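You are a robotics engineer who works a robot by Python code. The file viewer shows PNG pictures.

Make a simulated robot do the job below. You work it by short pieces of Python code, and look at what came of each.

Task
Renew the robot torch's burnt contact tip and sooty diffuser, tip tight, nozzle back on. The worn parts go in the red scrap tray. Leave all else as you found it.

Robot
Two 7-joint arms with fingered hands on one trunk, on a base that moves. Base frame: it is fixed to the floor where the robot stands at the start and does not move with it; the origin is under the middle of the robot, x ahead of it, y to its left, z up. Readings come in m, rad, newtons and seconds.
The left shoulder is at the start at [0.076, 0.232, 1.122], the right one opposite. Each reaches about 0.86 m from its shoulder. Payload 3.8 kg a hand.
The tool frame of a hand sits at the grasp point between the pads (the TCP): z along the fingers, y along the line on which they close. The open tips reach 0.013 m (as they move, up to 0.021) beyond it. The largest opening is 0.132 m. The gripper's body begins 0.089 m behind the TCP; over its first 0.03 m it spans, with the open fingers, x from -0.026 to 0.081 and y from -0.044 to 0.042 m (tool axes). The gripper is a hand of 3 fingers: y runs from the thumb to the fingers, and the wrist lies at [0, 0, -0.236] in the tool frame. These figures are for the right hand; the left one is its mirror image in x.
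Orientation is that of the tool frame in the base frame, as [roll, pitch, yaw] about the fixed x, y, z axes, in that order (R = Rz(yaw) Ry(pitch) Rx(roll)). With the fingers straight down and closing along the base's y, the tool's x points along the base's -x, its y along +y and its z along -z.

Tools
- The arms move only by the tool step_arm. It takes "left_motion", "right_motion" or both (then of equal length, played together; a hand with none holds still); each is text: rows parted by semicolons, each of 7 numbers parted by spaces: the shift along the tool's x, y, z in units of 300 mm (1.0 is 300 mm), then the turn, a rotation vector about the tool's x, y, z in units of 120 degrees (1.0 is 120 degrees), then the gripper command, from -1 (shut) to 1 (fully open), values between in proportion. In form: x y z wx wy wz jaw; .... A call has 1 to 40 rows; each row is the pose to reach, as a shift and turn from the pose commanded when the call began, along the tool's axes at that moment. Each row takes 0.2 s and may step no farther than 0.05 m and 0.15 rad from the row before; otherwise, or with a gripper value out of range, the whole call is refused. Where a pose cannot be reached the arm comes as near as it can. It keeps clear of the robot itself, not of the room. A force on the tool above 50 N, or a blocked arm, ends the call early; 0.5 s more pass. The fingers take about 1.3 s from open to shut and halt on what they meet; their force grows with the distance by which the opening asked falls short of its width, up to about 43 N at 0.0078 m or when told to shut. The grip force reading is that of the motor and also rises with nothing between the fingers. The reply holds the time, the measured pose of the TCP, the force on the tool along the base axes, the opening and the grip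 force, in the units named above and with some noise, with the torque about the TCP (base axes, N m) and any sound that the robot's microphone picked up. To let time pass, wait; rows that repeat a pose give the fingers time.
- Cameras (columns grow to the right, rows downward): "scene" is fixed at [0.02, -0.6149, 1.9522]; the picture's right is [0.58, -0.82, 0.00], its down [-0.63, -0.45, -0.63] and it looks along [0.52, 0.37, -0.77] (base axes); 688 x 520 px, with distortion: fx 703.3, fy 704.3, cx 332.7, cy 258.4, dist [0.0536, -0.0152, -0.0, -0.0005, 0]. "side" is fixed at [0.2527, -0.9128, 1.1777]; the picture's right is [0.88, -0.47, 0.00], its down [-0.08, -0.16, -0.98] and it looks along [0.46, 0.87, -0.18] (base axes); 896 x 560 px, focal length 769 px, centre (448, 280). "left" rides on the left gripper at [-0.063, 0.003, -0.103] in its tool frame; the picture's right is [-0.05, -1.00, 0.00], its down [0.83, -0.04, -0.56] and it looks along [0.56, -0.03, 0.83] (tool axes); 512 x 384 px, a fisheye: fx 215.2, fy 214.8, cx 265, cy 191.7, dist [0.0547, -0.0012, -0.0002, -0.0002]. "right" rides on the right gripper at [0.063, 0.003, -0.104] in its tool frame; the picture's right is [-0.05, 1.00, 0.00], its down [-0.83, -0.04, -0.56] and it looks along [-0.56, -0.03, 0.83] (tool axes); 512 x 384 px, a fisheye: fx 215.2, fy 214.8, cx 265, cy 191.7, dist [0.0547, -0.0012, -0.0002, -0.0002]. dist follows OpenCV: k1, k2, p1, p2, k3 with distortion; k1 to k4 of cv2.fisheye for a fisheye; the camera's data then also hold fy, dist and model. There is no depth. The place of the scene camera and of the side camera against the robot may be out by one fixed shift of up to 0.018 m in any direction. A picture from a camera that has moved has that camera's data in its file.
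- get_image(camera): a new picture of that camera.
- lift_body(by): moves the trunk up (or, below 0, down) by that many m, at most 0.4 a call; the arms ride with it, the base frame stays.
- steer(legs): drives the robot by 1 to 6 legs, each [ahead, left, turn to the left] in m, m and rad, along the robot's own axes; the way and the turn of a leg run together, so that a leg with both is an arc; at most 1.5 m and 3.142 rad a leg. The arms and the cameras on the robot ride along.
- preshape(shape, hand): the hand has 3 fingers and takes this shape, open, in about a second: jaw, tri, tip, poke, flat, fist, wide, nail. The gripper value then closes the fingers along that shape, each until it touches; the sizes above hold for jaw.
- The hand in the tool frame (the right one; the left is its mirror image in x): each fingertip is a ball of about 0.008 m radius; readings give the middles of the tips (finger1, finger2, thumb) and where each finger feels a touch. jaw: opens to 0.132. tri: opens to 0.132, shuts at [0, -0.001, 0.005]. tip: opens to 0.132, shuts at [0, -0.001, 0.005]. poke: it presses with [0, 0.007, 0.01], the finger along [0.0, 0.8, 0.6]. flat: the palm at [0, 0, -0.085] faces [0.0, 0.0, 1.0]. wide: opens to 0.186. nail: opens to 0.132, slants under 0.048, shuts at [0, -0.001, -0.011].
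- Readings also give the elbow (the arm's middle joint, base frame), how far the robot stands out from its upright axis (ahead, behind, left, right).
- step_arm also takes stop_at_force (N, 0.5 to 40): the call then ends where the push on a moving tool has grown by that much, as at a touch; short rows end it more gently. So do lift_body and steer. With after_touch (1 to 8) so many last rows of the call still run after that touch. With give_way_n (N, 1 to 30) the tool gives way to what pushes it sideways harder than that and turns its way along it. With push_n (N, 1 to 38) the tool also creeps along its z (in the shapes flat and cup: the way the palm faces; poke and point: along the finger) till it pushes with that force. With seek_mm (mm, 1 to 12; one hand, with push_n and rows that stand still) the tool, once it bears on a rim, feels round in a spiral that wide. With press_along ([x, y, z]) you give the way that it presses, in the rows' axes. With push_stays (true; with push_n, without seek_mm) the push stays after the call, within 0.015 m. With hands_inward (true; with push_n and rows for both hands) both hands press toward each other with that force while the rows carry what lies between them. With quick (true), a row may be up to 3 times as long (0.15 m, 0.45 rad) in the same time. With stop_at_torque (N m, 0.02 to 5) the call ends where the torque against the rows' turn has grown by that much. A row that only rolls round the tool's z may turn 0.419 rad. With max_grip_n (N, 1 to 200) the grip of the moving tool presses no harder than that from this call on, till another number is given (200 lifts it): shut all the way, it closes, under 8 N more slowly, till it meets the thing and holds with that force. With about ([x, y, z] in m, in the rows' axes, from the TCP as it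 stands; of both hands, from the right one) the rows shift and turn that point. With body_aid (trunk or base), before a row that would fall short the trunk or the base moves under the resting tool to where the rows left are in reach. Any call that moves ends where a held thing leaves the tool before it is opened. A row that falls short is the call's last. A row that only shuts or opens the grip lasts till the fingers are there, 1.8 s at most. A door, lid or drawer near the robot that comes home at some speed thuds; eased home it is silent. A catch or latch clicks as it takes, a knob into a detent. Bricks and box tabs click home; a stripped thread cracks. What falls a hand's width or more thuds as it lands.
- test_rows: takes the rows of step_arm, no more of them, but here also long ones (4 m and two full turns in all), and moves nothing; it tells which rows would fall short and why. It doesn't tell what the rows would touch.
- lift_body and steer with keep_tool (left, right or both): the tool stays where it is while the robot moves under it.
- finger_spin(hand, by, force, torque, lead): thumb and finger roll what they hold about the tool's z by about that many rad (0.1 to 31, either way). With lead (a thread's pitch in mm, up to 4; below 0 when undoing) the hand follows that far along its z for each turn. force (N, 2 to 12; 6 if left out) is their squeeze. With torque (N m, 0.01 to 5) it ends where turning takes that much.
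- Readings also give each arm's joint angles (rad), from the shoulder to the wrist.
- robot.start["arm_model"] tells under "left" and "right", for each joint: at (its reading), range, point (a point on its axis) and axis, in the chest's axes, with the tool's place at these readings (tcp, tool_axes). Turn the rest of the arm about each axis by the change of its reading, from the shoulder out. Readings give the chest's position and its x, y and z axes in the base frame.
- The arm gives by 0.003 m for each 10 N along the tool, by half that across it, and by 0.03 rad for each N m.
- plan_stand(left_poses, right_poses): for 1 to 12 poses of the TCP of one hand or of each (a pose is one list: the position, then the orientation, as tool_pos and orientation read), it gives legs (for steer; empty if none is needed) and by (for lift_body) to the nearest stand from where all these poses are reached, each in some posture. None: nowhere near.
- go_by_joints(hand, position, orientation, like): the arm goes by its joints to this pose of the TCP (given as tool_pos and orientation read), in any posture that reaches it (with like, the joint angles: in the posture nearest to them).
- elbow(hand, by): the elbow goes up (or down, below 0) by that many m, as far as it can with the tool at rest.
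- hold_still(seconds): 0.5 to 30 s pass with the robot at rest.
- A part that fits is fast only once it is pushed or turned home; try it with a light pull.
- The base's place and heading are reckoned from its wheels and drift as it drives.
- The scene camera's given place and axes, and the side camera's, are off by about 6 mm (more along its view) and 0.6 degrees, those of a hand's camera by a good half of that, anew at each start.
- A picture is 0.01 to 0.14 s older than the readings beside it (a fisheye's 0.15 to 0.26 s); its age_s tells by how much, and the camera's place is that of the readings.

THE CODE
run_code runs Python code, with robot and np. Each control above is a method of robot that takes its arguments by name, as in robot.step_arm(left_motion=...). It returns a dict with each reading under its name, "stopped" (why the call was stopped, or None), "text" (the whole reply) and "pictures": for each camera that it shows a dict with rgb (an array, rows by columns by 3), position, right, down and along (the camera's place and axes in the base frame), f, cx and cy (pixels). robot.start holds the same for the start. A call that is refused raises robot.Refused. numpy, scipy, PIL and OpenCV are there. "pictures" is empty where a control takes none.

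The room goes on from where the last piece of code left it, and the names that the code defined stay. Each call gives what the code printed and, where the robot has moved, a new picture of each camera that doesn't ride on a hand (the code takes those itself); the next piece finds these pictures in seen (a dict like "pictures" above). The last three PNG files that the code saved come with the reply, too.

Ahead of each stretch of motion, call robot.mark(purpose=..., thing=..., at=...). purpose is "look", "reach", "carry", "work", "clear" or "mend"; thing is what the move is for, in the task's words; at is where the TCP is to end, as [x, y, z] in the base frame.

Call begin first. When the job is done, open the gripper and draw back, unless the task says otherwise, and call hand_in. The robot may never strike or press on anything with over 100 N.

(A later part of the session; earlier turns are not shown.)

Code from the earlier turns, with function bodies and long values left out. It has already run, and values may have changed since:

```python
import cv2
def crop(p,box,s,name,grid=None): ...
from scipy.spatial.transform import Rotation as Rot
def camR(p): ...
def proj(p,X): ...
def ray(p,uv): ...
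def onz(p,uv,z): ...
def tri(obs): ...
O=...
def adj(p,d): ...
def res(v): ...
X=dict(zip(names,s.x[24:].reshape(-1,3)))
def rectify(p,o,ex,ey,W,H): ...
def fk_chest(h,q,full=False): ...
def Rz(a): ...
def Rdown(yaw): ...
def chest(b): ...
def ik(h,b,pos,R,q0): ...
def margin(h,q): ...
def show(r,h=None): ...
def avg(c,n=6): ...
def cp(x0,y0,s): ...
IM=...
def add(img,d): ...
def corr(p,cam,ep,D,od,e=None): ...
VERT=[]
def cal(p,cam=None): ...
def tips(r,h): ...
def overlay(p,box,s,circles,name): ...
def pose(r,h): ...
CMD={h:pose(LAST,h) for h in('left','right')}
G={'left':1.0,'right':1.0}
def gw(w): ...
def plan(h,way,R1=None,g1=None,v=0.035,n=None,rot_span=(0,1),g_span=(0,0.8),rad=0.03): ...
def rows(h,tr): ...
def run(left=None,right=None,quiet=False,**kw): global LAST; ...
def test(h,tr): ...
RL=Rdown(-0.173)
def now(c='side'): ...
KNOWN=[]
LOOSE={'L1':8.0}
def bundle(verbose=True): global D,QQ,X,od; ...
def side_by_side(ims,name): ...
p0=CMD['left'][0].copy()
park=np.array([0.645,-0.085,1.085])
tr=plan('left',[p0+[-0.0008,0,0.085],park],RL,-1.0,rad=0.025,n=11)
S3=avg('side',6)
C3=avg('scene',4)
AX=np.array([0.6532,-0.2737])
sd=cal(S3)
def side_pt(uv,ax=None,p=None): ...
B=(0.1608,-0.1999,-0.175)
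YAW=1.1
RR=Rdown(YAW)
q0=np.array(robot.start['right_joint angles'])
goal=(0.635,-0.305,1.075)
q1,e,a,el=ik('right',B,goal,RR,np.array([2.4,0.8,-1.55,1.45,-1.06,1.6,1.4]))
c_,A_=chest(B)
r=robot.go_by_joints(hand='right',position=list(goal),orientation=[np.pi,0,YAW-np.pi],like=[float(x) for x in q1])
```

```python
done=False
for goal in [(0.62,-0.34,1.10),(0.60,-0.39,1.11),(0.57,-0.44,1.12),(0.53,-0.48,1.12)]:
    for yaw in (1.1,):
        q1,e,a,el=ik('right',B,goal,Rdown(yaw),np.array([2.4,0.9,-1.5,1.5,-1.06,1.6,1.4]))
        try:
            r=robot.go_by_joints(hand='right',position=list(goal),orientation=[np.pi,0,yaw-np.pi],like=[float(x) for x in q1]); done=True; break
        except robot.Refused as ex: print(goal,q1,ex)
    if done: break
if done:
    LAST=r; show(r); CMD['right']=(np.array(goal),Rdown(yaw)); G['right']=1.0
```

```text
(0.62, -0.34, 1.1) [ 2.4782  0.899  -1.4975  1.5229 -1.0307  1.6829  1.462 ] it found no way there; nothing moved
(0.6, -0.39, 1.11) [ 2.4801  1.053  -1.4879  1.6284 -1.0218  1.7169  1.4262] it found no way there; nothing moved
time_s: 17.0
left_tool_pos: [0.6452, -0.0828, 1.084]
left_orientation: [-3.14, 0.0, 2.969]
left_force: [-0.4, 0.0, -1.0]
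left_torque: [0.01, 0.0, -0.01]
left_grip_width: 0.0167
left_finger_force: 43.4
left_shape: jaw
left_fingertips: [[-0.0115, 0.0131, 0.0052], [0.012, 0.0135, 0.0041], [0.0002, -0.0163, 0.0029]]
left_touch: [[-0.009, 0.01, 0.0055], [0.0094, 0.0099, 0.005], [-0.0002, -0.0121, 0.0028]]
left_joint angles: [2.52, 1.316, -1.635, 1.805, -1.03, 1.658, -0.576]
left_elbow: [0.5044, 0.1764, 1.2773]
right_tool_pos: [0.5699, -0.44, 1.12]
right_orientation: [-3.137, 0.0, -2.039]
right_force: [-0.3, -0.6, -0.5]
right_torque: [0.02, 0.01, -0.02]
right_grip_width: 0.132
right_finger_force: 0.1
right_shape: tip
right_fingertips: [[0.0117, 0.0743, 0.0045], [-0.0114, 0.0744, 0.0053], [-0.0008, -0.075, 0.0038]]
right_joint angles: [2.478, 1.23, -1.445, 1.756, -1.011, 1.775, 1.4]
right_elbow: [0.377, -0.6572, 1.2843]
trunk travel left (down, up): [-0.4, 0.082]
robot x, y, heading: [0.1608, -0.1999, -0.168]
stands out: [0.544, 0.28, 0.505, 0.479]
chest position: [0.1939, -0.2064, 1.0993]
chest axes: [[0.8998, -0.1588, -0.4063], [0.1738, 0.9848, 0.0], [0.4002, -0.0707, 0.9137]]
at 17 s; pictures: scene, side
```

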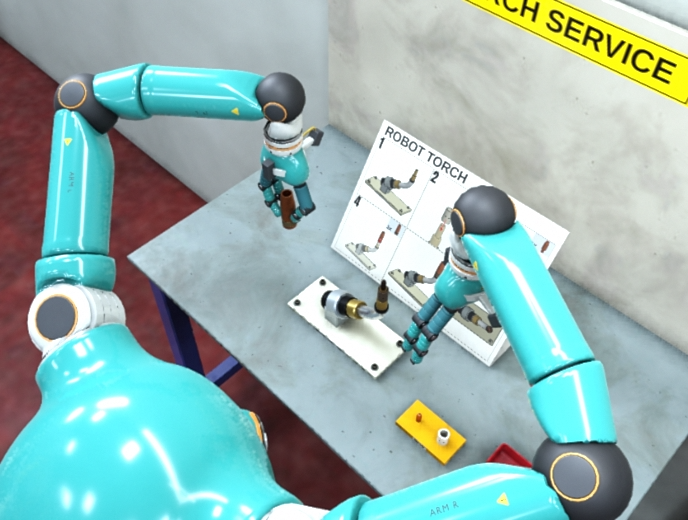

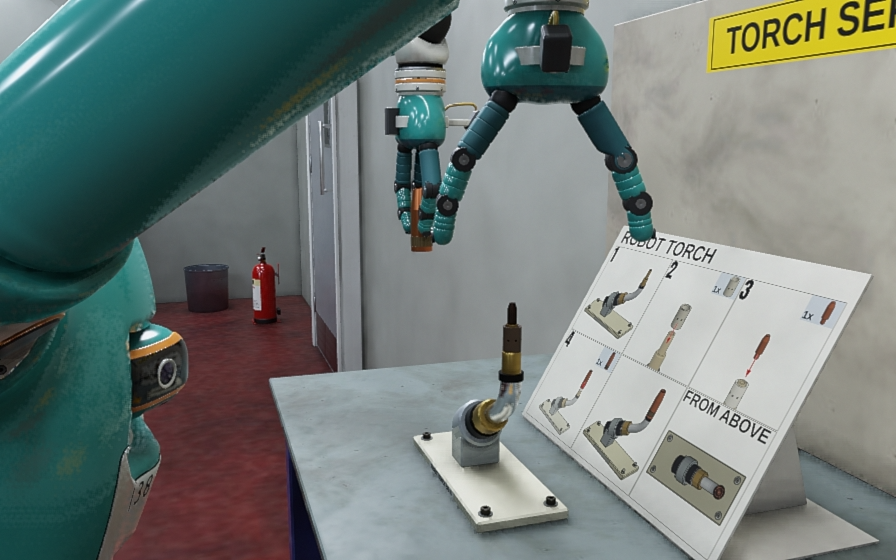

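```python
R3=avg('right'); R3r=LAST
overlay(cal(R3),(180,50,400,260),6,[(X[n],0.003) for n in X]+[(np.r_[AX,1.022],0.003)],'a.png')
tgt=np.r_[0.6535,-0.274,1.042]
tr=plan('right',[tgt+[-0.005,-0.01,0.03],tgt],RR,gw(0.03),g_span=(0,0.6),n=9)
r=run(right=tr)
R4=avg('right'); S4=avg('side',4); R4r=r
overlay(cal(R4),(200,100,330,220),9,[(np.r_[AX,1.022],0.003),(np.r_[AX,0.998],0.009)]+[(t,0.008) for t in tips(r,'right')],'b.png')
overlay(cal(S4),(465,250,560,360),9,[(t,0.008) for t in tips(r,'right')],'c.png')
```

```text
time_s: 19.2
right_tool_pos: [0.6547, -0.2748, 1.0415]
right_orientation: [-3.137, 0.001, -2.041]
right_force: [0.5, 0.2, 0.1]
right_torque: [0.05, 0.01, -0.03]
right_grip_width: 0.0276
right_finger_force: 0.0
right_shape: tip
right_fingertips: [[0.0117, 0.0167, 0.003], [-0.0127, 0.0167, 0.003], [-0.0002, -0.0201, 0.0018]]
right_joint angles: [2.391, 0.691, -1.503, 1.405, -1.117, 1.593, 1.508]
right_elbow: [0.4815, -0.5169, 1.2594]
right joints allow a turn about the tool's z of: [1.92, -4.538]
robot x, y, heading: [0.1608, -0.1999, -0.168]
stopped: None
at 19 s; pictures: scene, side, a.png, b.png, c.png
```

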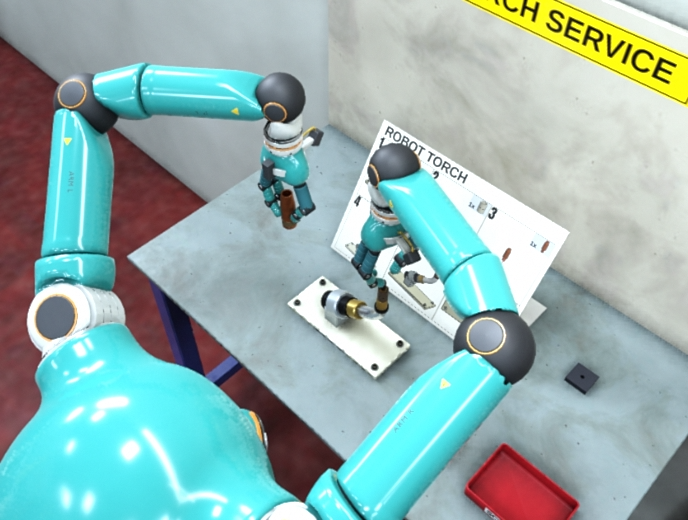

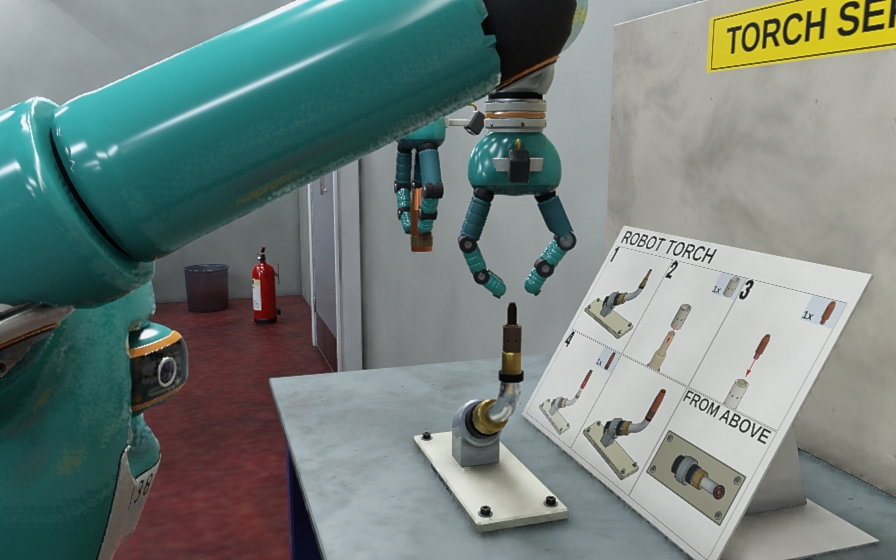

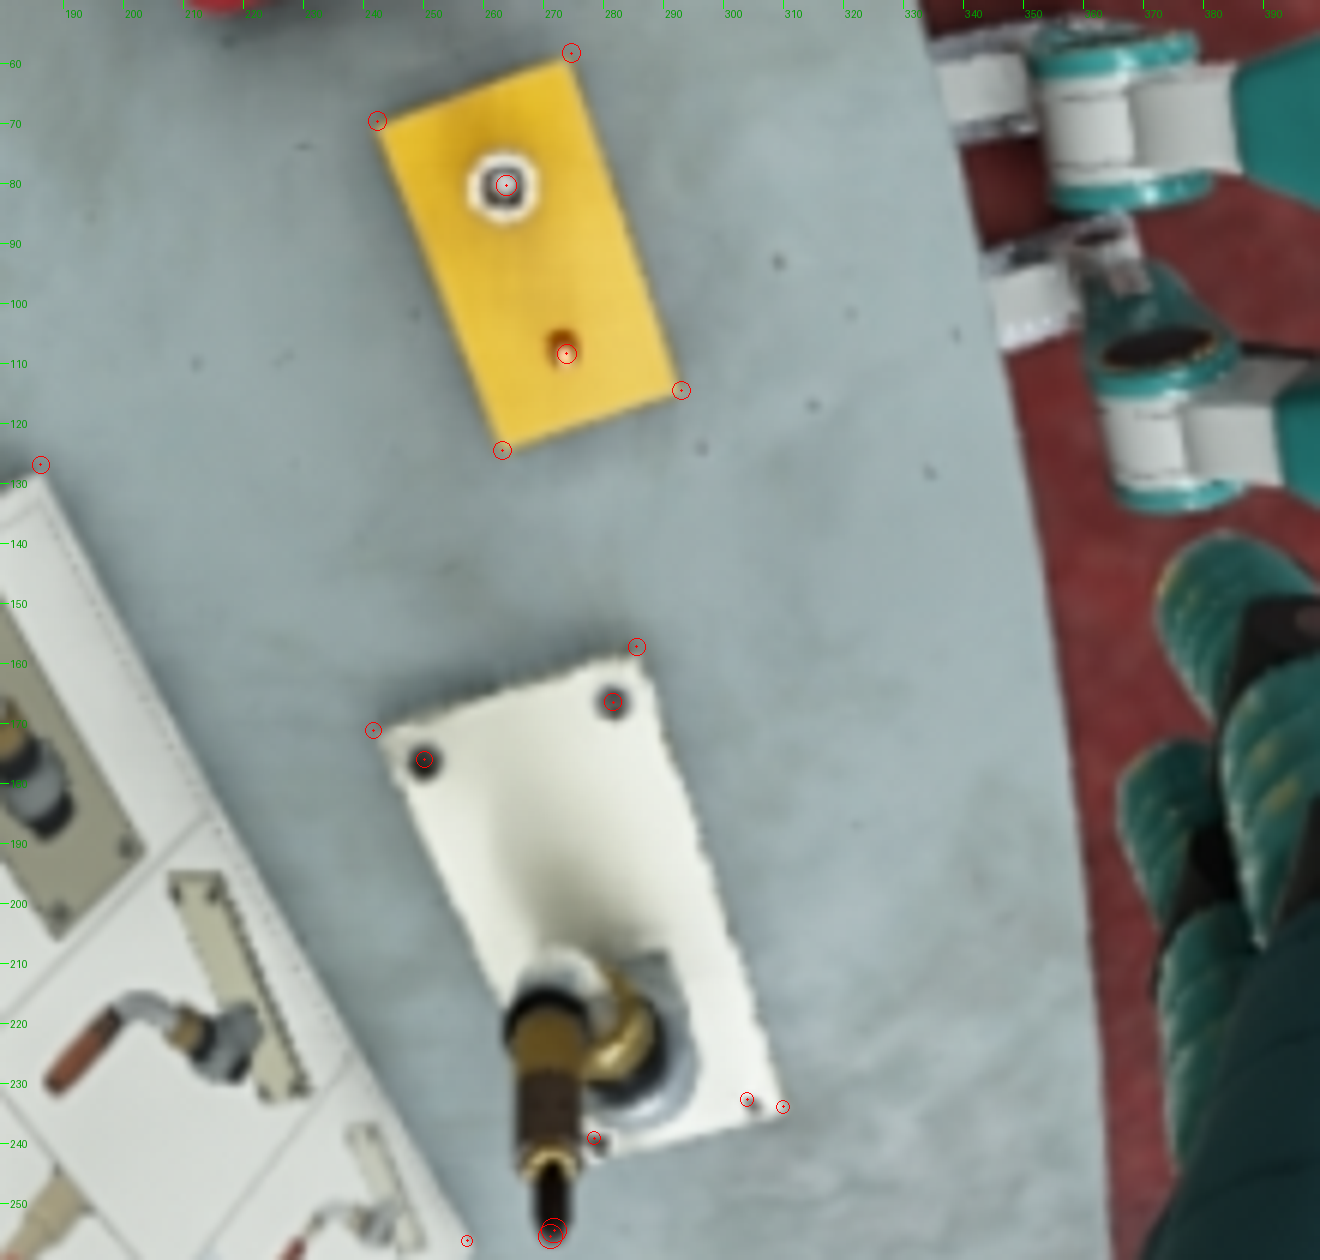

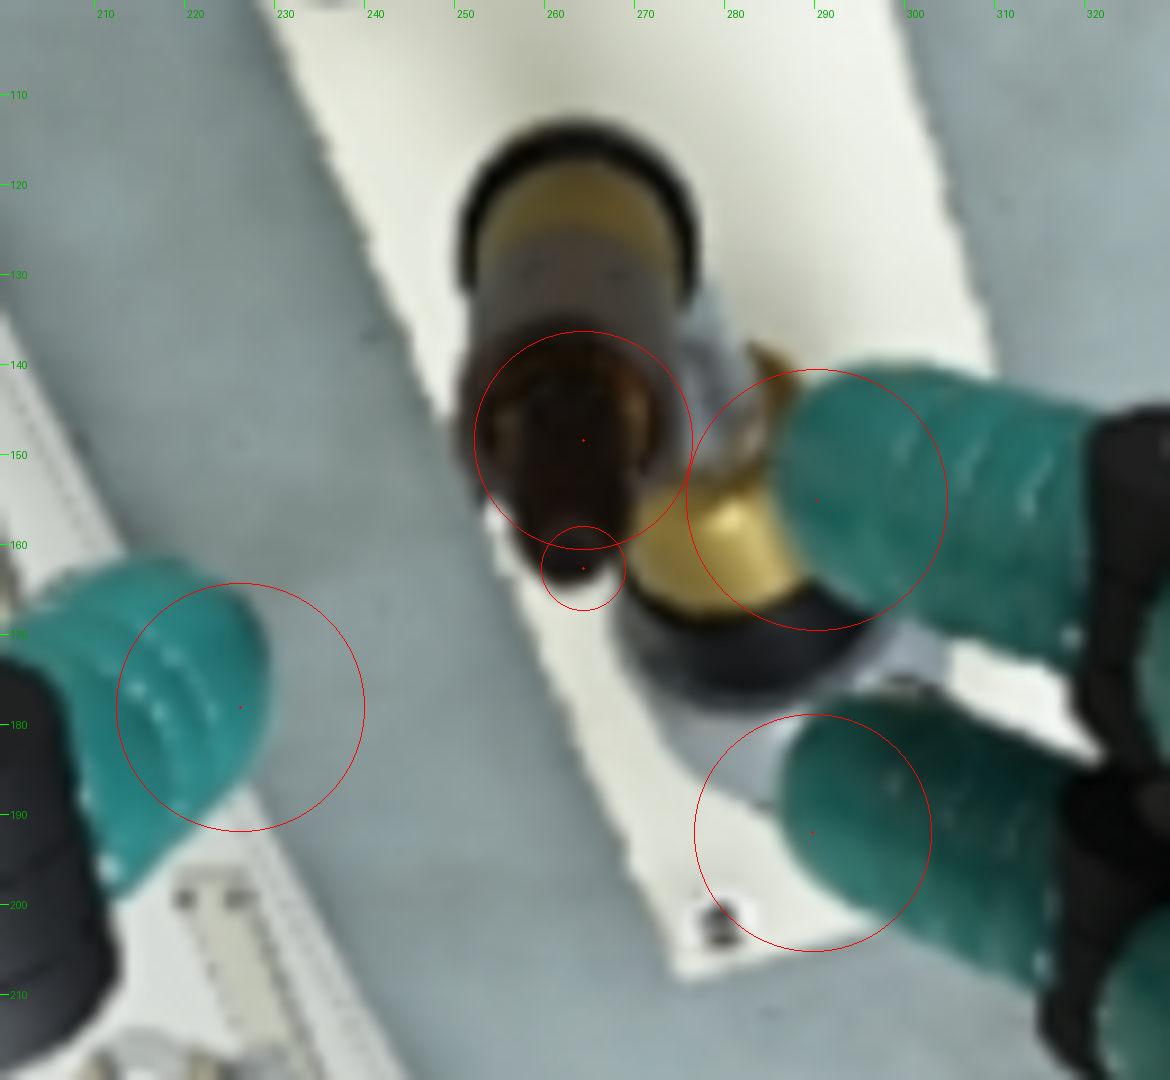

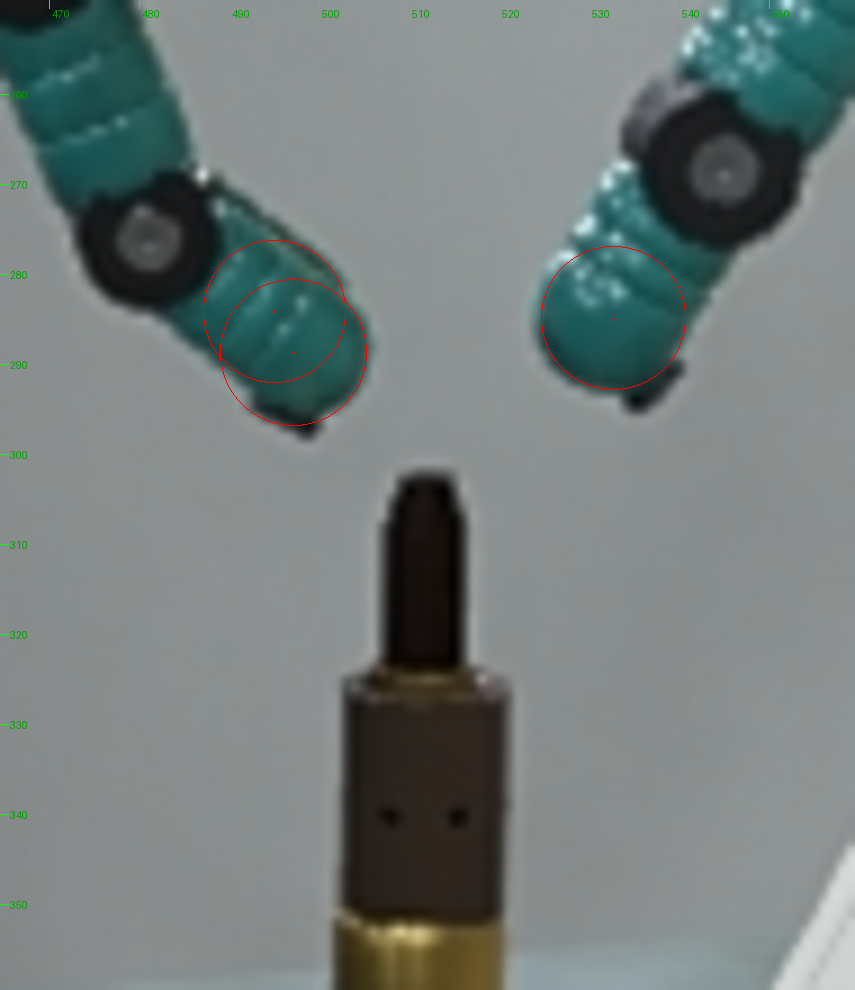

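```python
def sync(h,R=None):
    p,Rm=pose(LAST,h); CMD[h]=(p,CMD[h][1] if R is None else R)
tx,ty=RR[:,0],RR[:,1]
tgt=np.r_[0.6533,-0.2745,1.015]-0.002*ty
sync('right')
tr=plan('right',[tgt],n=3)+[(tgt,RR,G['right'])]
r=run(right=tr); print('tgt',tgt)
R5=avg('right'); S5=avg('side',4); R5r=r
def bright(p,g=0.55):
    q=dict(p); q['rgb']=(255*(p['rgb']/255.)**g).astype(np.uint8); return q
overlay(cal(bright(R5)),(200,100,330,220),9,[(np.r_[AX,1.022],0.003),(np.r_[AX,0.998],0.009)]+[(t,0.008) for t in tips(r,'right')],'b.png')
overlay(cal(S5),(465,270,560,360),9,[(t,0.008) for t in tips(r,'right')],'c.png')
```

```text
time_s: 20.2
right_tool_pos: [0.6544, -0.2759, 1.0145]
right_orientation: [-3.137, 0.001, -2.041]
right_force: [-0.5, 0.2, -0.5]
right_torque: [0.01, -0.02, -0.02]
right_grip_width: 0.0308
right_finger_force: 0.1
right_shape: tip
right_fingertips: [[0.0112, 0.0227, 0.005], [-0.0116, 0.0228, 0.0049], [-0.0001, -0.0234, 0.004]]
right_joint angles: [2.354, 0.691, -1.518, 1.445, -1.147, 1.546, 1.527]
right_elbow: [0.4826, -0.5218, 1.2459]
right joints allow a turn about the tool's z of: [2.094, -4.538]
robot x, y, heading: [0.1608, -0.1999, -0.168]
stopped: None
tgt [ 0.6551 -0.2754  1.015 ]
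at 20 s; pictures: scene, side, b.png, c.png
```

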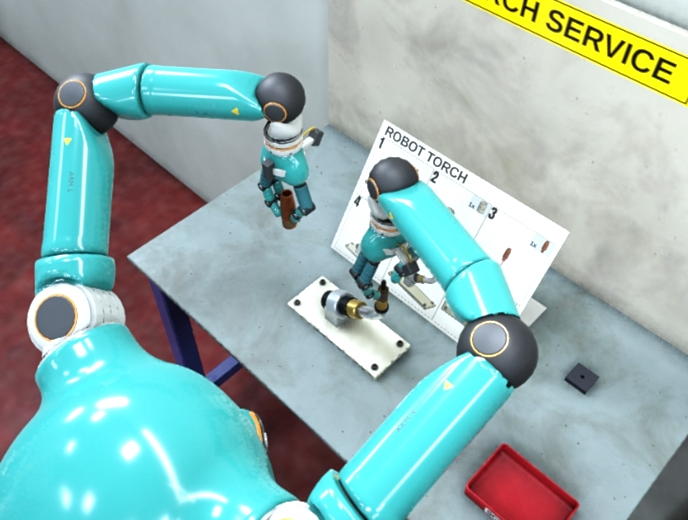

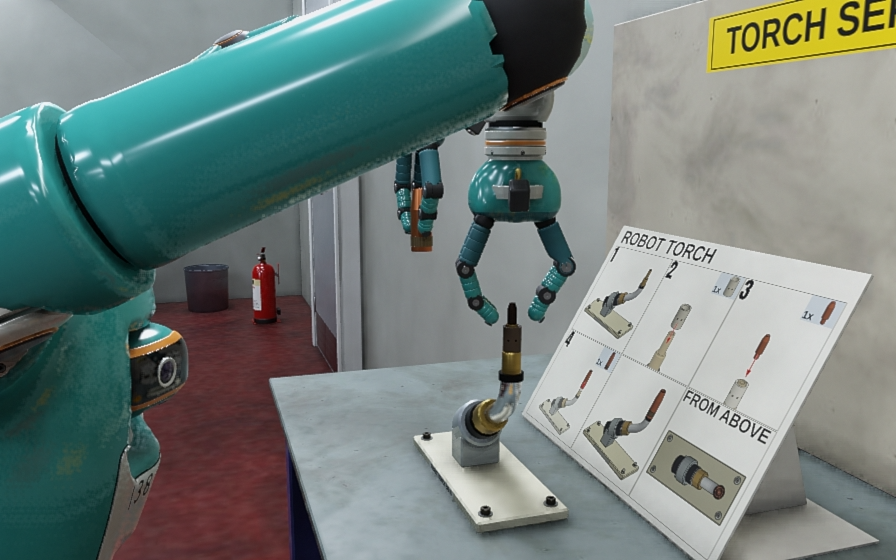

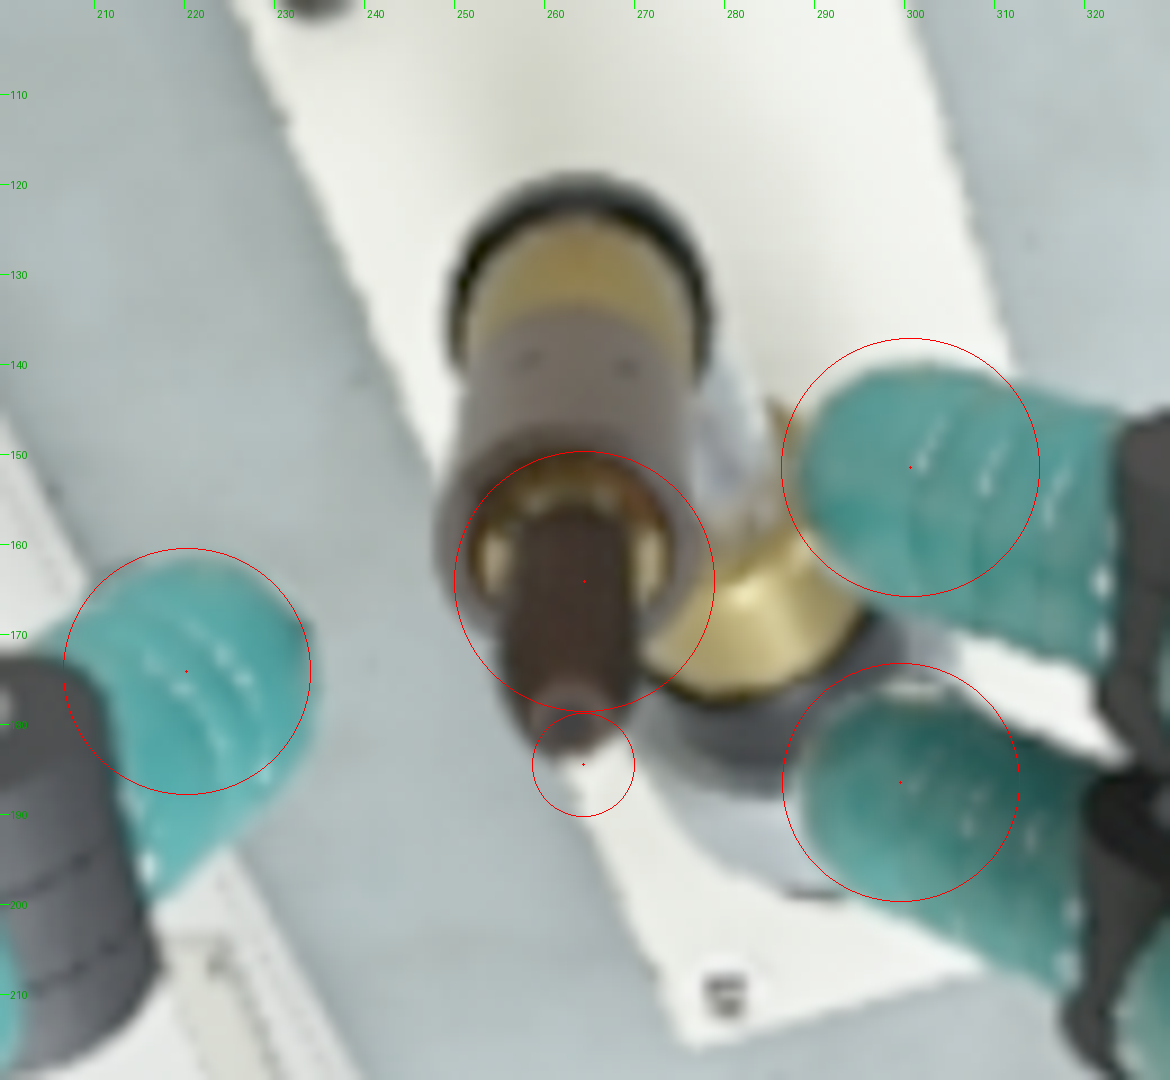

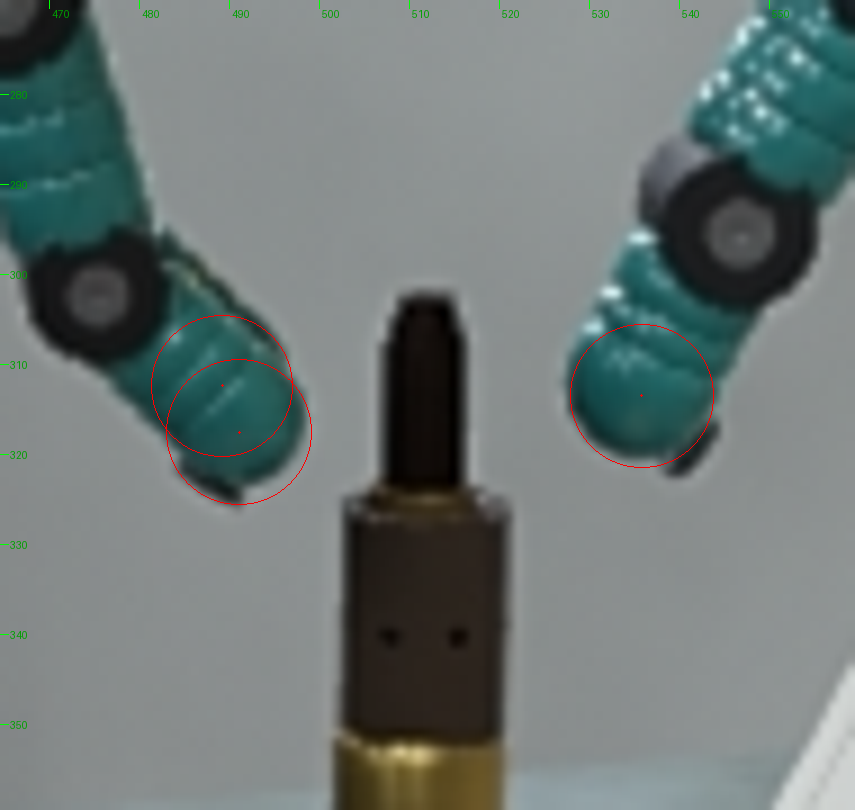

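```python
IM['R3']=(R3,'right',1); IM['R5']=(R5,'right',1); LOOSE['R3']=2
c=cp(180,50,6); add('R3',{'dif':c(503,187),'tip':c(563,352),'yFR':c(377,126),'yNR':c(568,56),'yNL':c(680,393),'yFL':c(502,453),'pNR':c(640,650),'pFR':c(376,734),'bNR':c(613,702),'bFR':c(424,762),'bNL':c(752,1105),'bFL':c(597,1145),'odif':c(550,1165)})
c=cp(200,100,9); add('R5',{'odif':c(569,551),'otip':c(571,720),'bNL':c(726,995)} )
O['bNL'].pop('R5'); add('R5',{'bFL':c(726,995)})
add('side',{'odif':(511.5,325.3),'otip':(511.7,302.3)})
VERT[:]=[['noz','odif','otip']]
pR,RRm=pose(R5r,'right'); tr_=pR+np.array([[.0118,.0228,.005],[-.0118,.0228,.005],[0,-.0236,.004]])@RRm.T
for t,m in zip(tr_,[c(915,480),c(912,803),c(195,680)]): KNOWN.append(('R5',t,m,1.0))
c=cp(465,270,9)
for t,m in zip(tr_[[0,2]],[c(240,424),c(641,388)]): KNOWN.append(('side',t,m,0.7))
bundle()
print('tip in right tool',RRm.T@(X['otip']-pR),RRm.T@(X['odif']-pR))
overlay(cal(bright(R5)),(180,20,350,230),5,[(X[n],0.002) for n in X],'b.png')
```

```text
cost 50.79672023312776 od [-0.0014  0.     -0.0026]
[[-0.0072  0.001  -0.0126 -0.0024 -0.0091 -0.0106]
 [-0.0102 -0.0033 -0.0065  0.0022 -0.0032 -0.0013]
 [ 0.0015  0.0028  0.0026  0.0014 -0.0008 -0.0012]
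 [-0.0021  0.0015 -0.0024  0.0036 -0.0071  0.002 ]]
bFL [ 0.7216 -0.0998  0.8142] {'scene': (0.1, 0.3), 'right': (-0.1, 0.0), 'L1': (-0.2, 0.1), 'L2': (0.0, -0.1), 'R3': (0.0, -0.4), 'R5': (0.0, 0.4)}
bNL [ 0.6508 -0.0869  0.8143] {'scene': (0.0, 0.2), 'side': (0.0, 0.1), 'right': (0.2, 0.1), 'L1': (-0.2, -0.2), 'L2': (-0.0, 0.3), 'R3': (-0.3, -0.2)}
bFR [ 0.684  -0.3066  0.8142] {'scene': (0.0, -0.1), 'side': (-0.2, -0.0), 'right': (-0.1, -0.2), 'L1': (0.1, -0.0), 'L2': (0.1, -0.4), 'R3': (0.2, 0.1)}
bNR [ 0.6132 -0.2935  0.8141] {'scene': (-0.1, -0.2), 'side': (0.1, 0.2), 'right': (0.1, 0.1), 'left': (0.4, 0.2), 'L1': (-0.0, 0.1), 'R3': (0.2, 0.4)}
noz [ 0.6533 -0.2756  1.0238] {'scene': (-0.2, 0.3), 'side': (0.2, -0.0), 'right': (-0.2, 0.1), 'L1': (-0.0, -0.1), 'L2': (0.3, 0.1)}
pNR [ 0.5965 -0.3065  0.8092] {'scene': (0.1, -0.3), 'side': (-0.4, 0.0), 'right': (0.1, 0.1), 'left': (-0.0, 0.5), 'L1': (0.5, -0.0), 'L2': (-0.3, -0.3), 'R3': (-0.4, -0.1)}
pFR [ 0.6953 -0.3239  0.8091] {'scene': (0.1, -0.1), 'side': (1.0, 0.0), 'right': (-0.0, -0.2), 'L1': (-0.0, 0.3), 'L2': (-0.7, 1.5), 'R3': (-0.2, 0.0)}
pNL [ 0.6398 -0.0685  0.8089] {'side': (-0.1, -0.2), 'right': (0.2, 0.1), 'L1': (0.1, 0.0), 'L2': (0.2, -0.1)}
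yNL [ 0.542  -0.3817  0.8111] {'scene': (-0.1, -0.5), 'right': (-0.2, 0.4), 'left': (-0.2, 0.0), 'L1': (0.3, 0.1), 'L2': (-0.1, 0.2), 'R2': (-0.2, 0.1), 'R3': (0.1, -0.0)}
yFL [ 0.6022 -0.3921  0.8113] {'scene': (-0.5, -0.1), 'right': (0.1, 0.1), 'left': (-0.1, -0.1), 'L1': (0.1, -0.2), 'L2': (0.7, 0.2), 'R2': (-0.1, -0.2), 'R3': (-0.1, 0.0)}
yFR [ 0.582  -0.5023  0.8115] {'scene': (-0.1, -0.1), 'right': (0.2, -0.1), 'left': (-0.0, -0.3), 'L1': (-0.2, 0.1), 'L2': (0.3, -0.1), 'R2': (-0.0, -0.4), 'R3': (-0.2, -0.3)}
yNR [ 0.5221 -0.4914  0.8115] {'scene': (0.1, 0.1), 'right': (-0.3, -0.1), 'left': (-0.0, -0.1), 'L1': (-0.2, -0.1), 'L2': (-0.1, -0.1), 'R2': (0.0, 0.1), 'R3': (0.1, -0.1)}
dif [ 0.5574 -0.4675  0.8365] {'scene': (0.1, 0.1), 'right': (-0.0, 0.0), 'left': (0.1, 0.2), 'L1': (0.0, -0.1), 'L2': (0.0, -0.3), 'R2': (0.2, -0.0), 'R3': (0.2, 0.0)}
tip [ 0.567  -0.4144  0.8314] {'scene': (0.0, 0.1), 'right': (0.1, -0.0), 'left': (-0.1, -0.0), 'L1': (-0.0, 0.0), 'L2': (0.3, -0.2), 'R2': (-0.3, 0.0), 'R3': (0.4, 0.5)}
hole [ 0.8128 -0.6203  0.8137] {'scene': (0.0, 0.1), 'right': (0.2, 0.6), 'R2': (0.0, -0.1)}
cBR [ 0.7408 -0.469   0.8047] {'scene': (0.1, 0.0), 'right': (0.2, -0.1)}
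cBL [ 0.8169 -0.0543  0.8047] {'scene': (-0.1, -0.0), 'side': (0.0, -0.1), 'right': (-0.2, -0.1)}
cTL [ 0.9646 -0.0819  1.065 ] {'scene': (-0.1, 0.0), 'side': (0.1, 0.1)}
cTR [ 0.8906 -0.4974  1.0647] {'scene': (0.4, -0.1), 'side': (-0.1, -0.0)}
odif [ 0.6533 -0.2759  0.998 ] {'R3': (-0.0, -0.6), 'R5': (0.3, 0.1), 'side': (-0.0, -0.1)}
otip [ 0.6532 -0.2759  1.0213] {'R5': (-0.1, 0.4), 'side': (-0.0, 0.4)}
L2 [-2.5 -0.9]
L2 [-1.4  0.8]
L2 [-1.6 -0. ]
side [ 0.3 -0.5]
side [-0.3 -0.6]
side [-0.1 -1.1]
R5 [ 0.4 -3.3]
R5 [-0.6 -2.7]
R5 [-0.9 -1.7]
side [-0.2  0.3]
side [0.2 0.2]
tip in right tool [ 0.0005  0.0011 -0.0068] [0.0005 0.001  0.0165]
at 20 s; pictures: b.png
```

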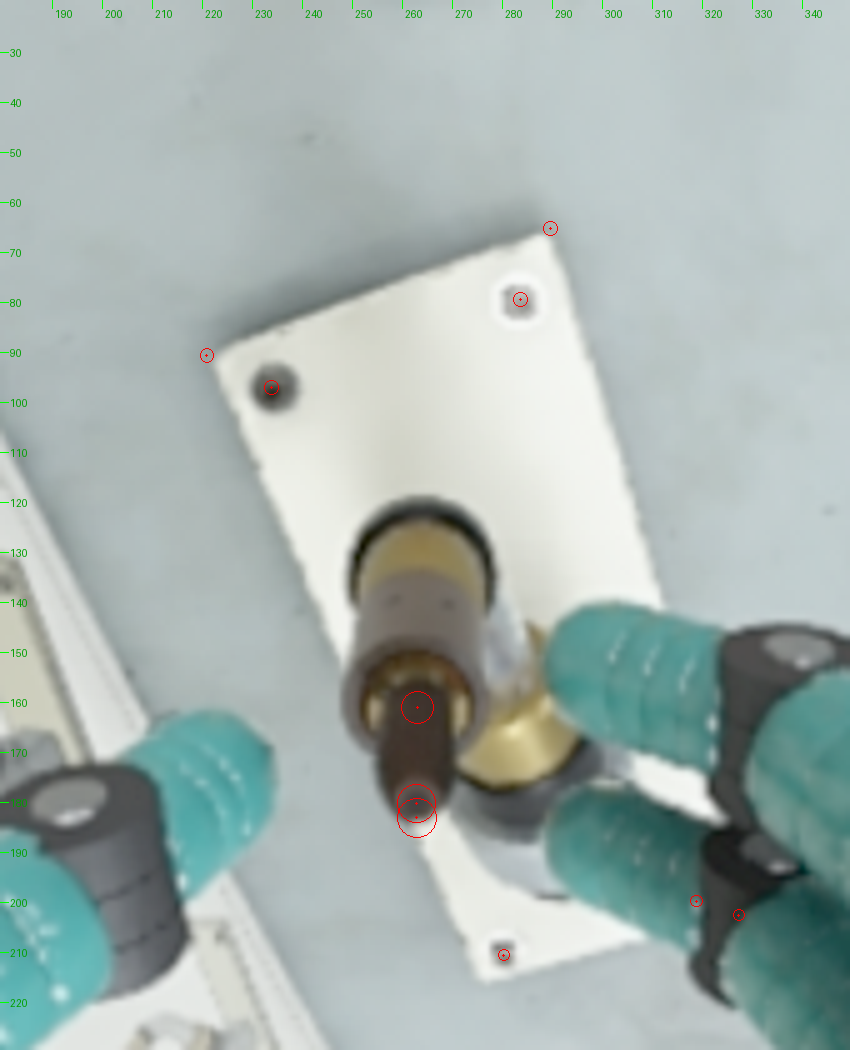

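```python
p0=CMD['right'][0]; tgt=p0+0.0015*tx-0.001*ty
r=run(right=[(tgt,RR,gw(0.02)),(tgt,RR,-1.0),(tgt,RR,-1.0),(tgt,RR,-1.0)],max_grip_n=12)
def look(name='a.png',sb=(475,275,550,365),hb=(215,115,315,215)):
    global Rn,Sn
    Rn=avg('right',4); Sn=avg('side',4)
    side_by_side([crop(bright(Rn,0.7),hb,8,None,10),crop(Sn,sb,9,None,10)],name)
look()
```

```text
time_s: 22.5
right_tool_pos: [0.6568, -0.2758, 1.0162]
right_orientation: [-3.137, 0.003, -2.041]
right_force: [4.0, -0.7, 0.2]
right_mean force: [1.91, -0.16, 0.17]
right_torque: [0.01, -0.02, -0.02]
right_grip_width: 0.0007
right_finger_force: 11.2
right_shape: tip
right_fingertips: [[0.0114, 0.0029, 0.003], [-0.0121, 0.0066, 0.004], [0.0003, -0.0079, 0.0029]]
right_touch: [[0.0048, 0.003, 0.0026], [-0.0053, 0.0043, 0.0037], [-0.0001, -0.0012, 0.0024]]
right_joint angles: [2.354, 0.696, -1.518, 1.443, -1.148, 1.548, 1.522]
right_elbow: [0.4863, -0.5229, 1.2449]
right joints allow a turn about the tool's z of: [1.571, -4.538]
robot x, y, heading: [0.1608, -0.1999, -0.168]
stopped: None
at 22 s; pictures: scene, side, a.png
```

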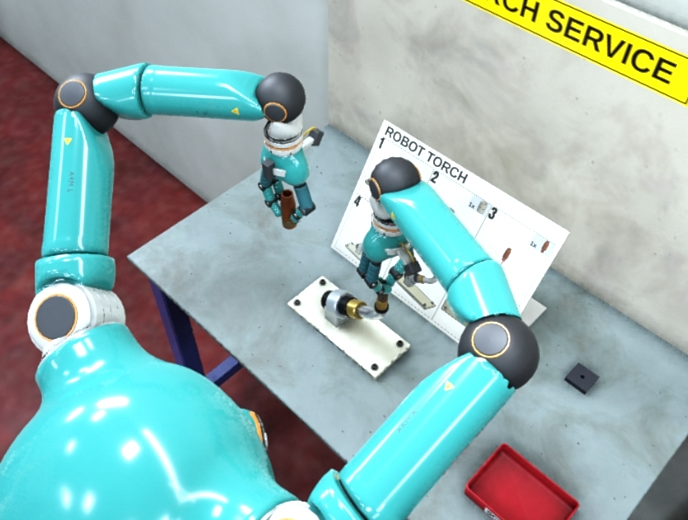

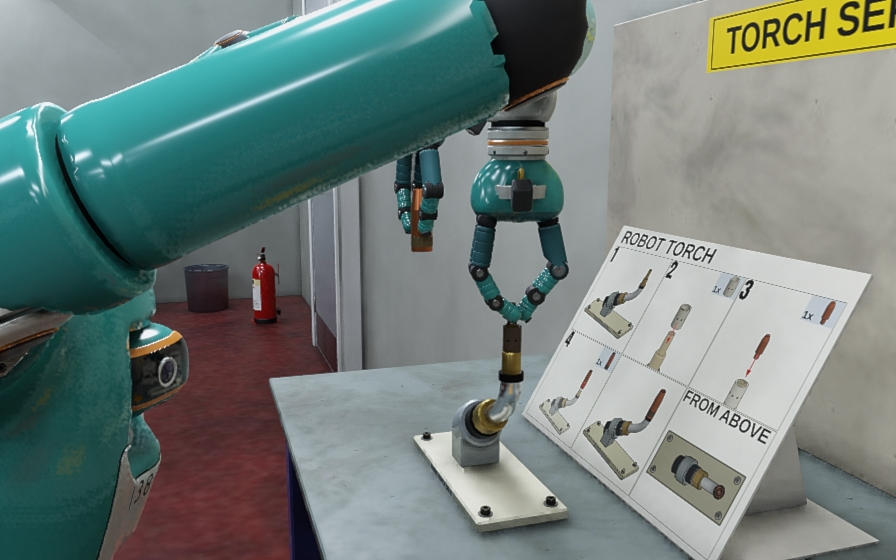

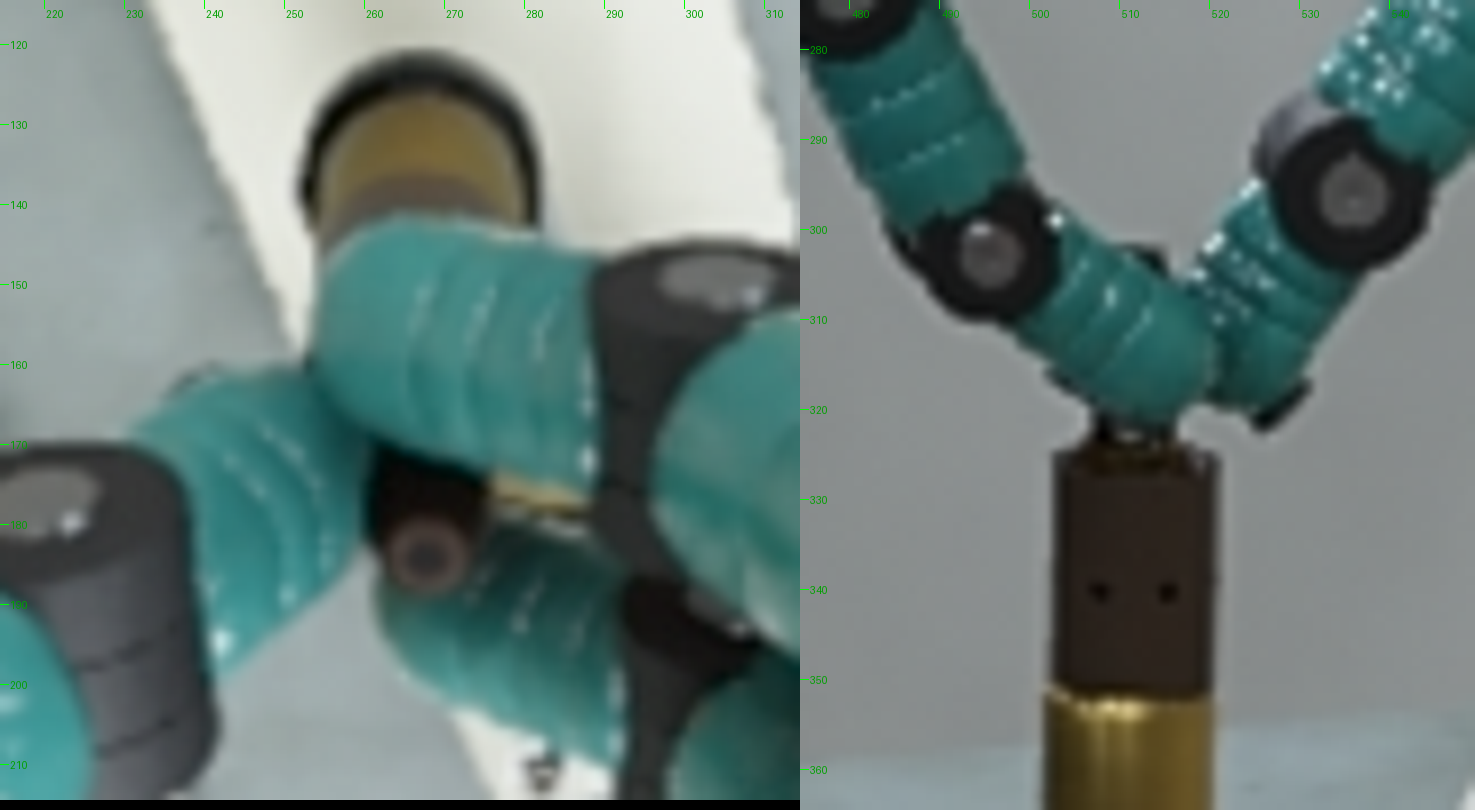

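```python
def shift(pa,pb,box,m=12):
    g=lambda p:cv2.cvtColor(p['rgb'],cv2.COLOR_RGB2GRAY).astype(np.float32)
    k=8; x0,y0,x1,y1=box
    A=cv2.resize(g(pa)[y0:y1,x0:x1],None,fx=k,fy=k,interpolation=cv2.INTER_CUBIC); Bm=cv2.resize(g(pb)[y0-m:y1+m,x0-m:x1+m],None,fx=k,fy=k,interpolation=cv2.INTER_CUBIC)
    s=cv2.matchTemplate(Bm,A,cv2.TM_CCOEFF_NORMED); _,mx,_,loc=cv2.minMaxLoc(s); return np.array(loc)/k-m,round(mx,3)
print('hand in side',shift(S5,Sn,(485,160,550,215)),shift(S5,Sn,(485,125,548,160)))
print('hand in side 4->5',shift(S4,S5,(485,135,550,190),32), proj(cal(S5),pose(R5r,'right')[0]+[0,0,.12])-proj(cal(S5),pose(R4r,'right')[0]+[0,0,.12]))
print('pred',proj(cal(S5),pose(LAST,'right')[0]+[0,0,.12])-proj(cal(S5),pose(R5r,'right')[0]+[0,0,.12]))
for n,box in [('bFR',(222,85,246,109)),('pNR',(275,55,300,90)),('ring',(250,112,280,136))]:
    print(n,shift(R5,Rn,box))
for n in ('bFR','pNR','otip'): print(n,proj(cal(Rn),X[n])-proj(cal(R5),X[n]))
print(R5['position'],Rn['position'],R5['along'],Rn['along'])
for rr in (R4r,R5r,LAST):
    t,T=fk_chest('right',rr['right_joint angles']); print(np.array(rr['chest position'])+np.array(rr['chest axes']).T@t, rr['right_tool_pos'],rr['chest position'],rr['chest axes'][0])
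```

```text
hand in side (array([ 2.625, -0.125]), 0.986) (array([ 2.625, -0.25 ]), 0.934)
hand in side 4->5 (array([-0.125, 27.5  ]), 0.955) [[-0.0464 27.8535]]
pred [[ 2.0226 -1.8185]]
bFR (array([1.875, 1.   ]), 0.985)
pNR (array([2.375, 1.   ]), 0.985)
ring (array([3.125, 2.125]), 0.995)
bFR [[2.6011 0.4069]]
pNR [[2.511  0.7853]]
otip [[5.9113 1.3439]]
[ 0.6229 -0.329   1.1186] [ 0.6247 -0.332   1.1195] [ 0.2779  0.4798 -0.8323] [ 0.2793  0.4815 -0.8308]
[ 0.6539 -0.2754  1.0409] [0.6547, -0.2748, 1.0415] [0.1937, -0.2066, 1.1008] [0.9005, -0.159, -0.4048]
[ 0.6543 -0.275   1.0149] [0.6544, -0.2759, 1.0145] [0.1938, -0.2066, 1.1008] [0.9005, -0.159, -0.4049]
[ 0.6561 -0.2764  1.0154] [0.6568, -0.2758, 1.0162] [0.1942, -0.2054, 1.1004] [0.9003, -0.1589, -0.4053]
at 22 s; pictures: none, as the robot has not moved
```

```python
Rgrip0=Rn; Sgrip0=Sn
def rawrows(L): return '; '.join(' '.join(f'{x:.5f}' for x in np.r_[np.array(l[:3])/0.3,np.array(l[3:6])/np.radians(120),l[6]]) for l in L)
def brief(r,h='right'):
    for l in r['text'].split('\n'):
        if l.startswith(({'left':'right','right':'left'}[h],'chest','stands','trunk','robot x',h+'_elbow',h+'_shape')): continue
        print(l)
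    print('stopped:',r['stopped'])
robot.mark(purpose='work',thing='burnt contact tip',at=[0.656,-0.277,1.015])
r=robot.step_arm(right_motion=rawrows([[0,0,0,0,0,0,-1],[0,0,0,0,0,-0.04,-1],[0,0,0,0,0,-0.08,-1],[0,0,0,0,0,-0.12,-1]]),about=[0,0.0035,0],max_grip_n=35); LAST=r; brief(r)
look()
```

```text
time_s: 23.8
right_tool_pos: [0.6608, -0.278, 1.0137]
right_orientation: [-3.138, -0.004, -1.93]
right_force: [12.2, -3.5, -0.2]
right_torque: [0.01, -0.04, -0.02]
right_grip_width: 0.0
right_finger_force: 35.1
right_fingertips: [[0.0118, -0.0071, -0.0019], [-0.0119, -0.0066, -0.001], [-0.0002, -0.0017, 0.0004]]
right_touch: [-, -, [-0.0003, 0.0005, 0.0]]
right_joint angles: [2.342, 0.691, -1.506, 1.429, -1.164, 1.56, 1.405]
right joints allow a turn about the tool's z of: [2.094, -4.363]
stopped: None
at 24 s; pictures: scene, side, a.png
```

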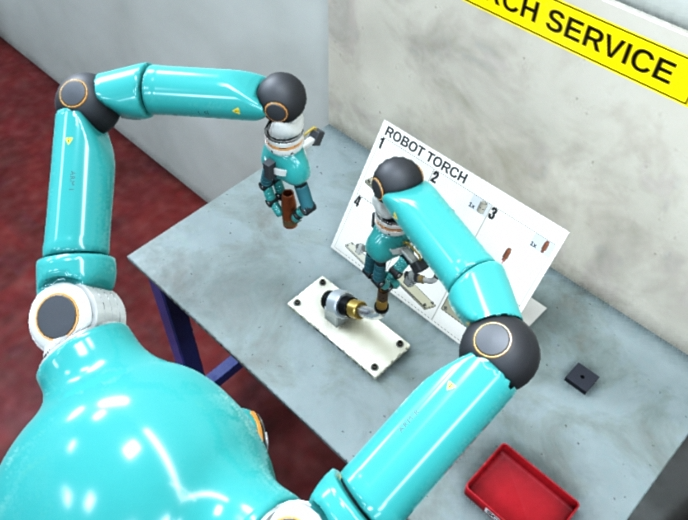

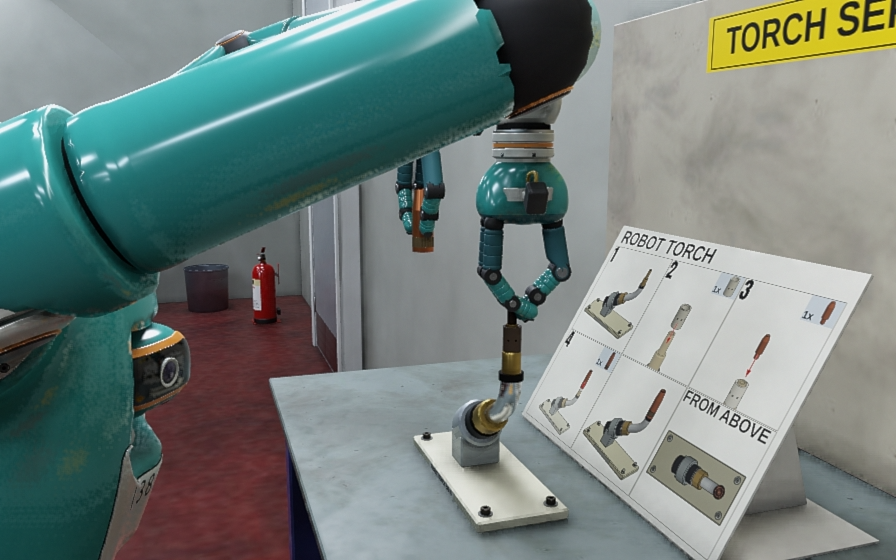

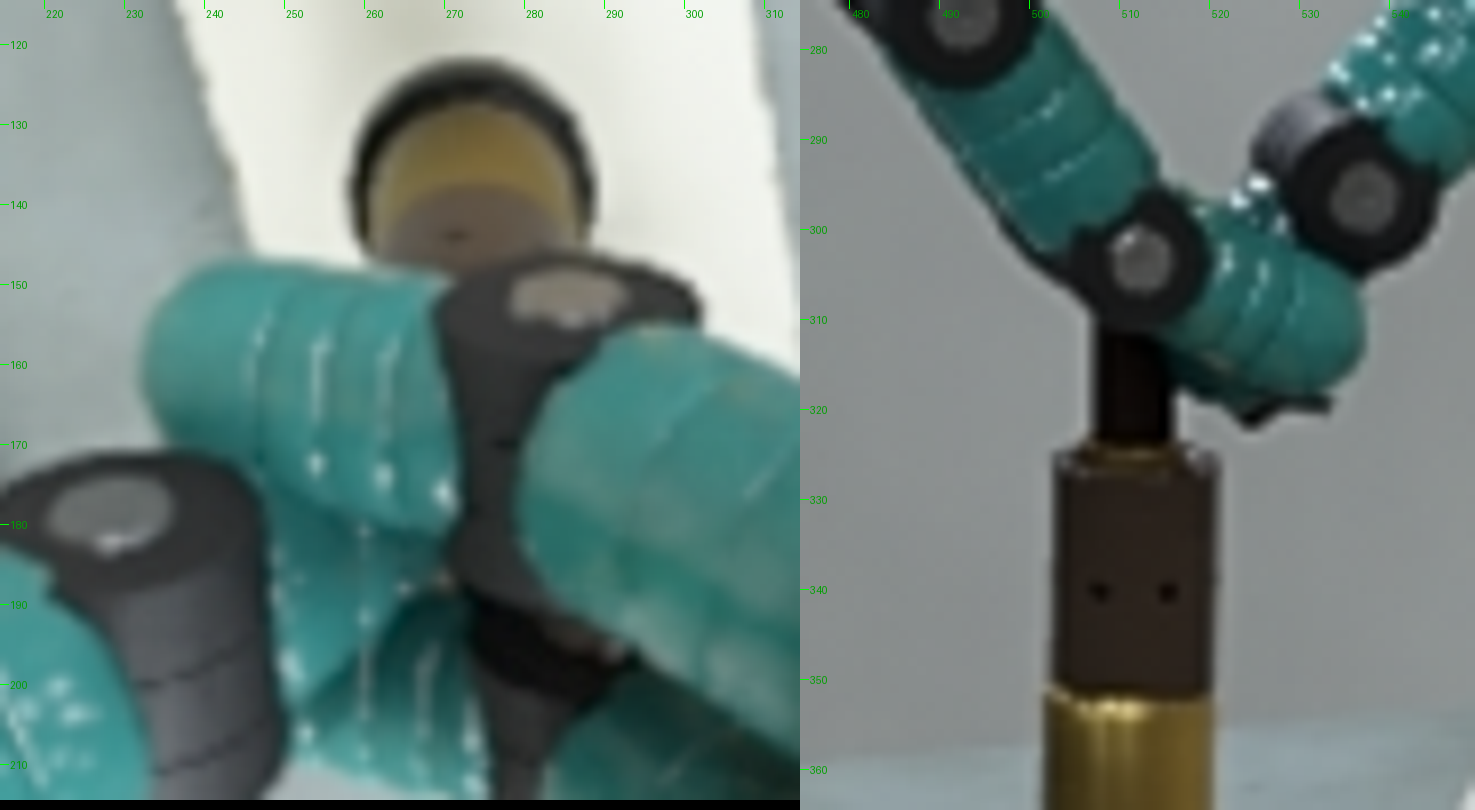

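```python
def RZt(a): return Rot.from_rotvec([0,0,a]).as_matrix()
p0,R0=CMD['right']; a_=np.array([0,0.0035,0])
AXR=(p0+R0@np.array([-0.0002,0.0019,0]))[:2]      # torch axis in my commanded frame
CMD['right']=(p0+R0@(a_-RZt(-0.12)@a_),R0@RZt(-0.12)); G['right']=-1.0
p1,R1=CMD['right']; print(AXR,p1)
OFF=np.array([0.006,0.003,0])
def at_axis(R,z,off=None,ax=None):
    off=OFF if off is None else off; ax=AXR if ax is None else ax
    return np.r_[ax,z]-R@np.r_[off[:2],0]
ZT=p1[2]
robot.mark(purpose='mend',thing='burnt contact tip',at=at_axis(RR,ZT).tolist())
g=gw(0.022); tg=at_axis(RR,ZT)
r=run(right=[(p1,R1,g),((p1+tg)/2,Rdown(YAW+0.06),g),(tg,RR,g),(tg,RR,g),(tg,RR,g)])
look(hb=(215,105,315,205)); Ropen=Rn
```

```text
[ 0.6537 -0.2762] [ 0.6555 -0.2768  1.015 ]
time_s: 27.1
right_tool_pos: [0.6569, -0.2712, 1.0152]
right_orientation: [-3.14, 0.001, -2.045]
right_force: [-0.6, -0.2, -0.2]
right_mean force: [0.1, 0.02, -0.31]
right_torque: [0.02, 0.0, 0.0]
right_grip_width: 0.0223
right_finger_force: 0.1
right_shape: tip
right_fingertips: [[0.0115, 0.0184, 0.0053], [-0.0117, 0.019, 0.0054], [0.0004, -0.0199, 0.0038]]
right_joint angles: [2.353, 0.675, -1.513, 1.421, -1.148, 1.553, 1.524]
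right_elbow: [0.4855, -0.5136, 1.2444]
right joints allow a turn about the tool's z of: [1.571, -4.538]
robot x, y, heading: [0.1608, -0.1999, -0.168]
stopped: None
at 27 s; pictures: scene, side, a.png
```

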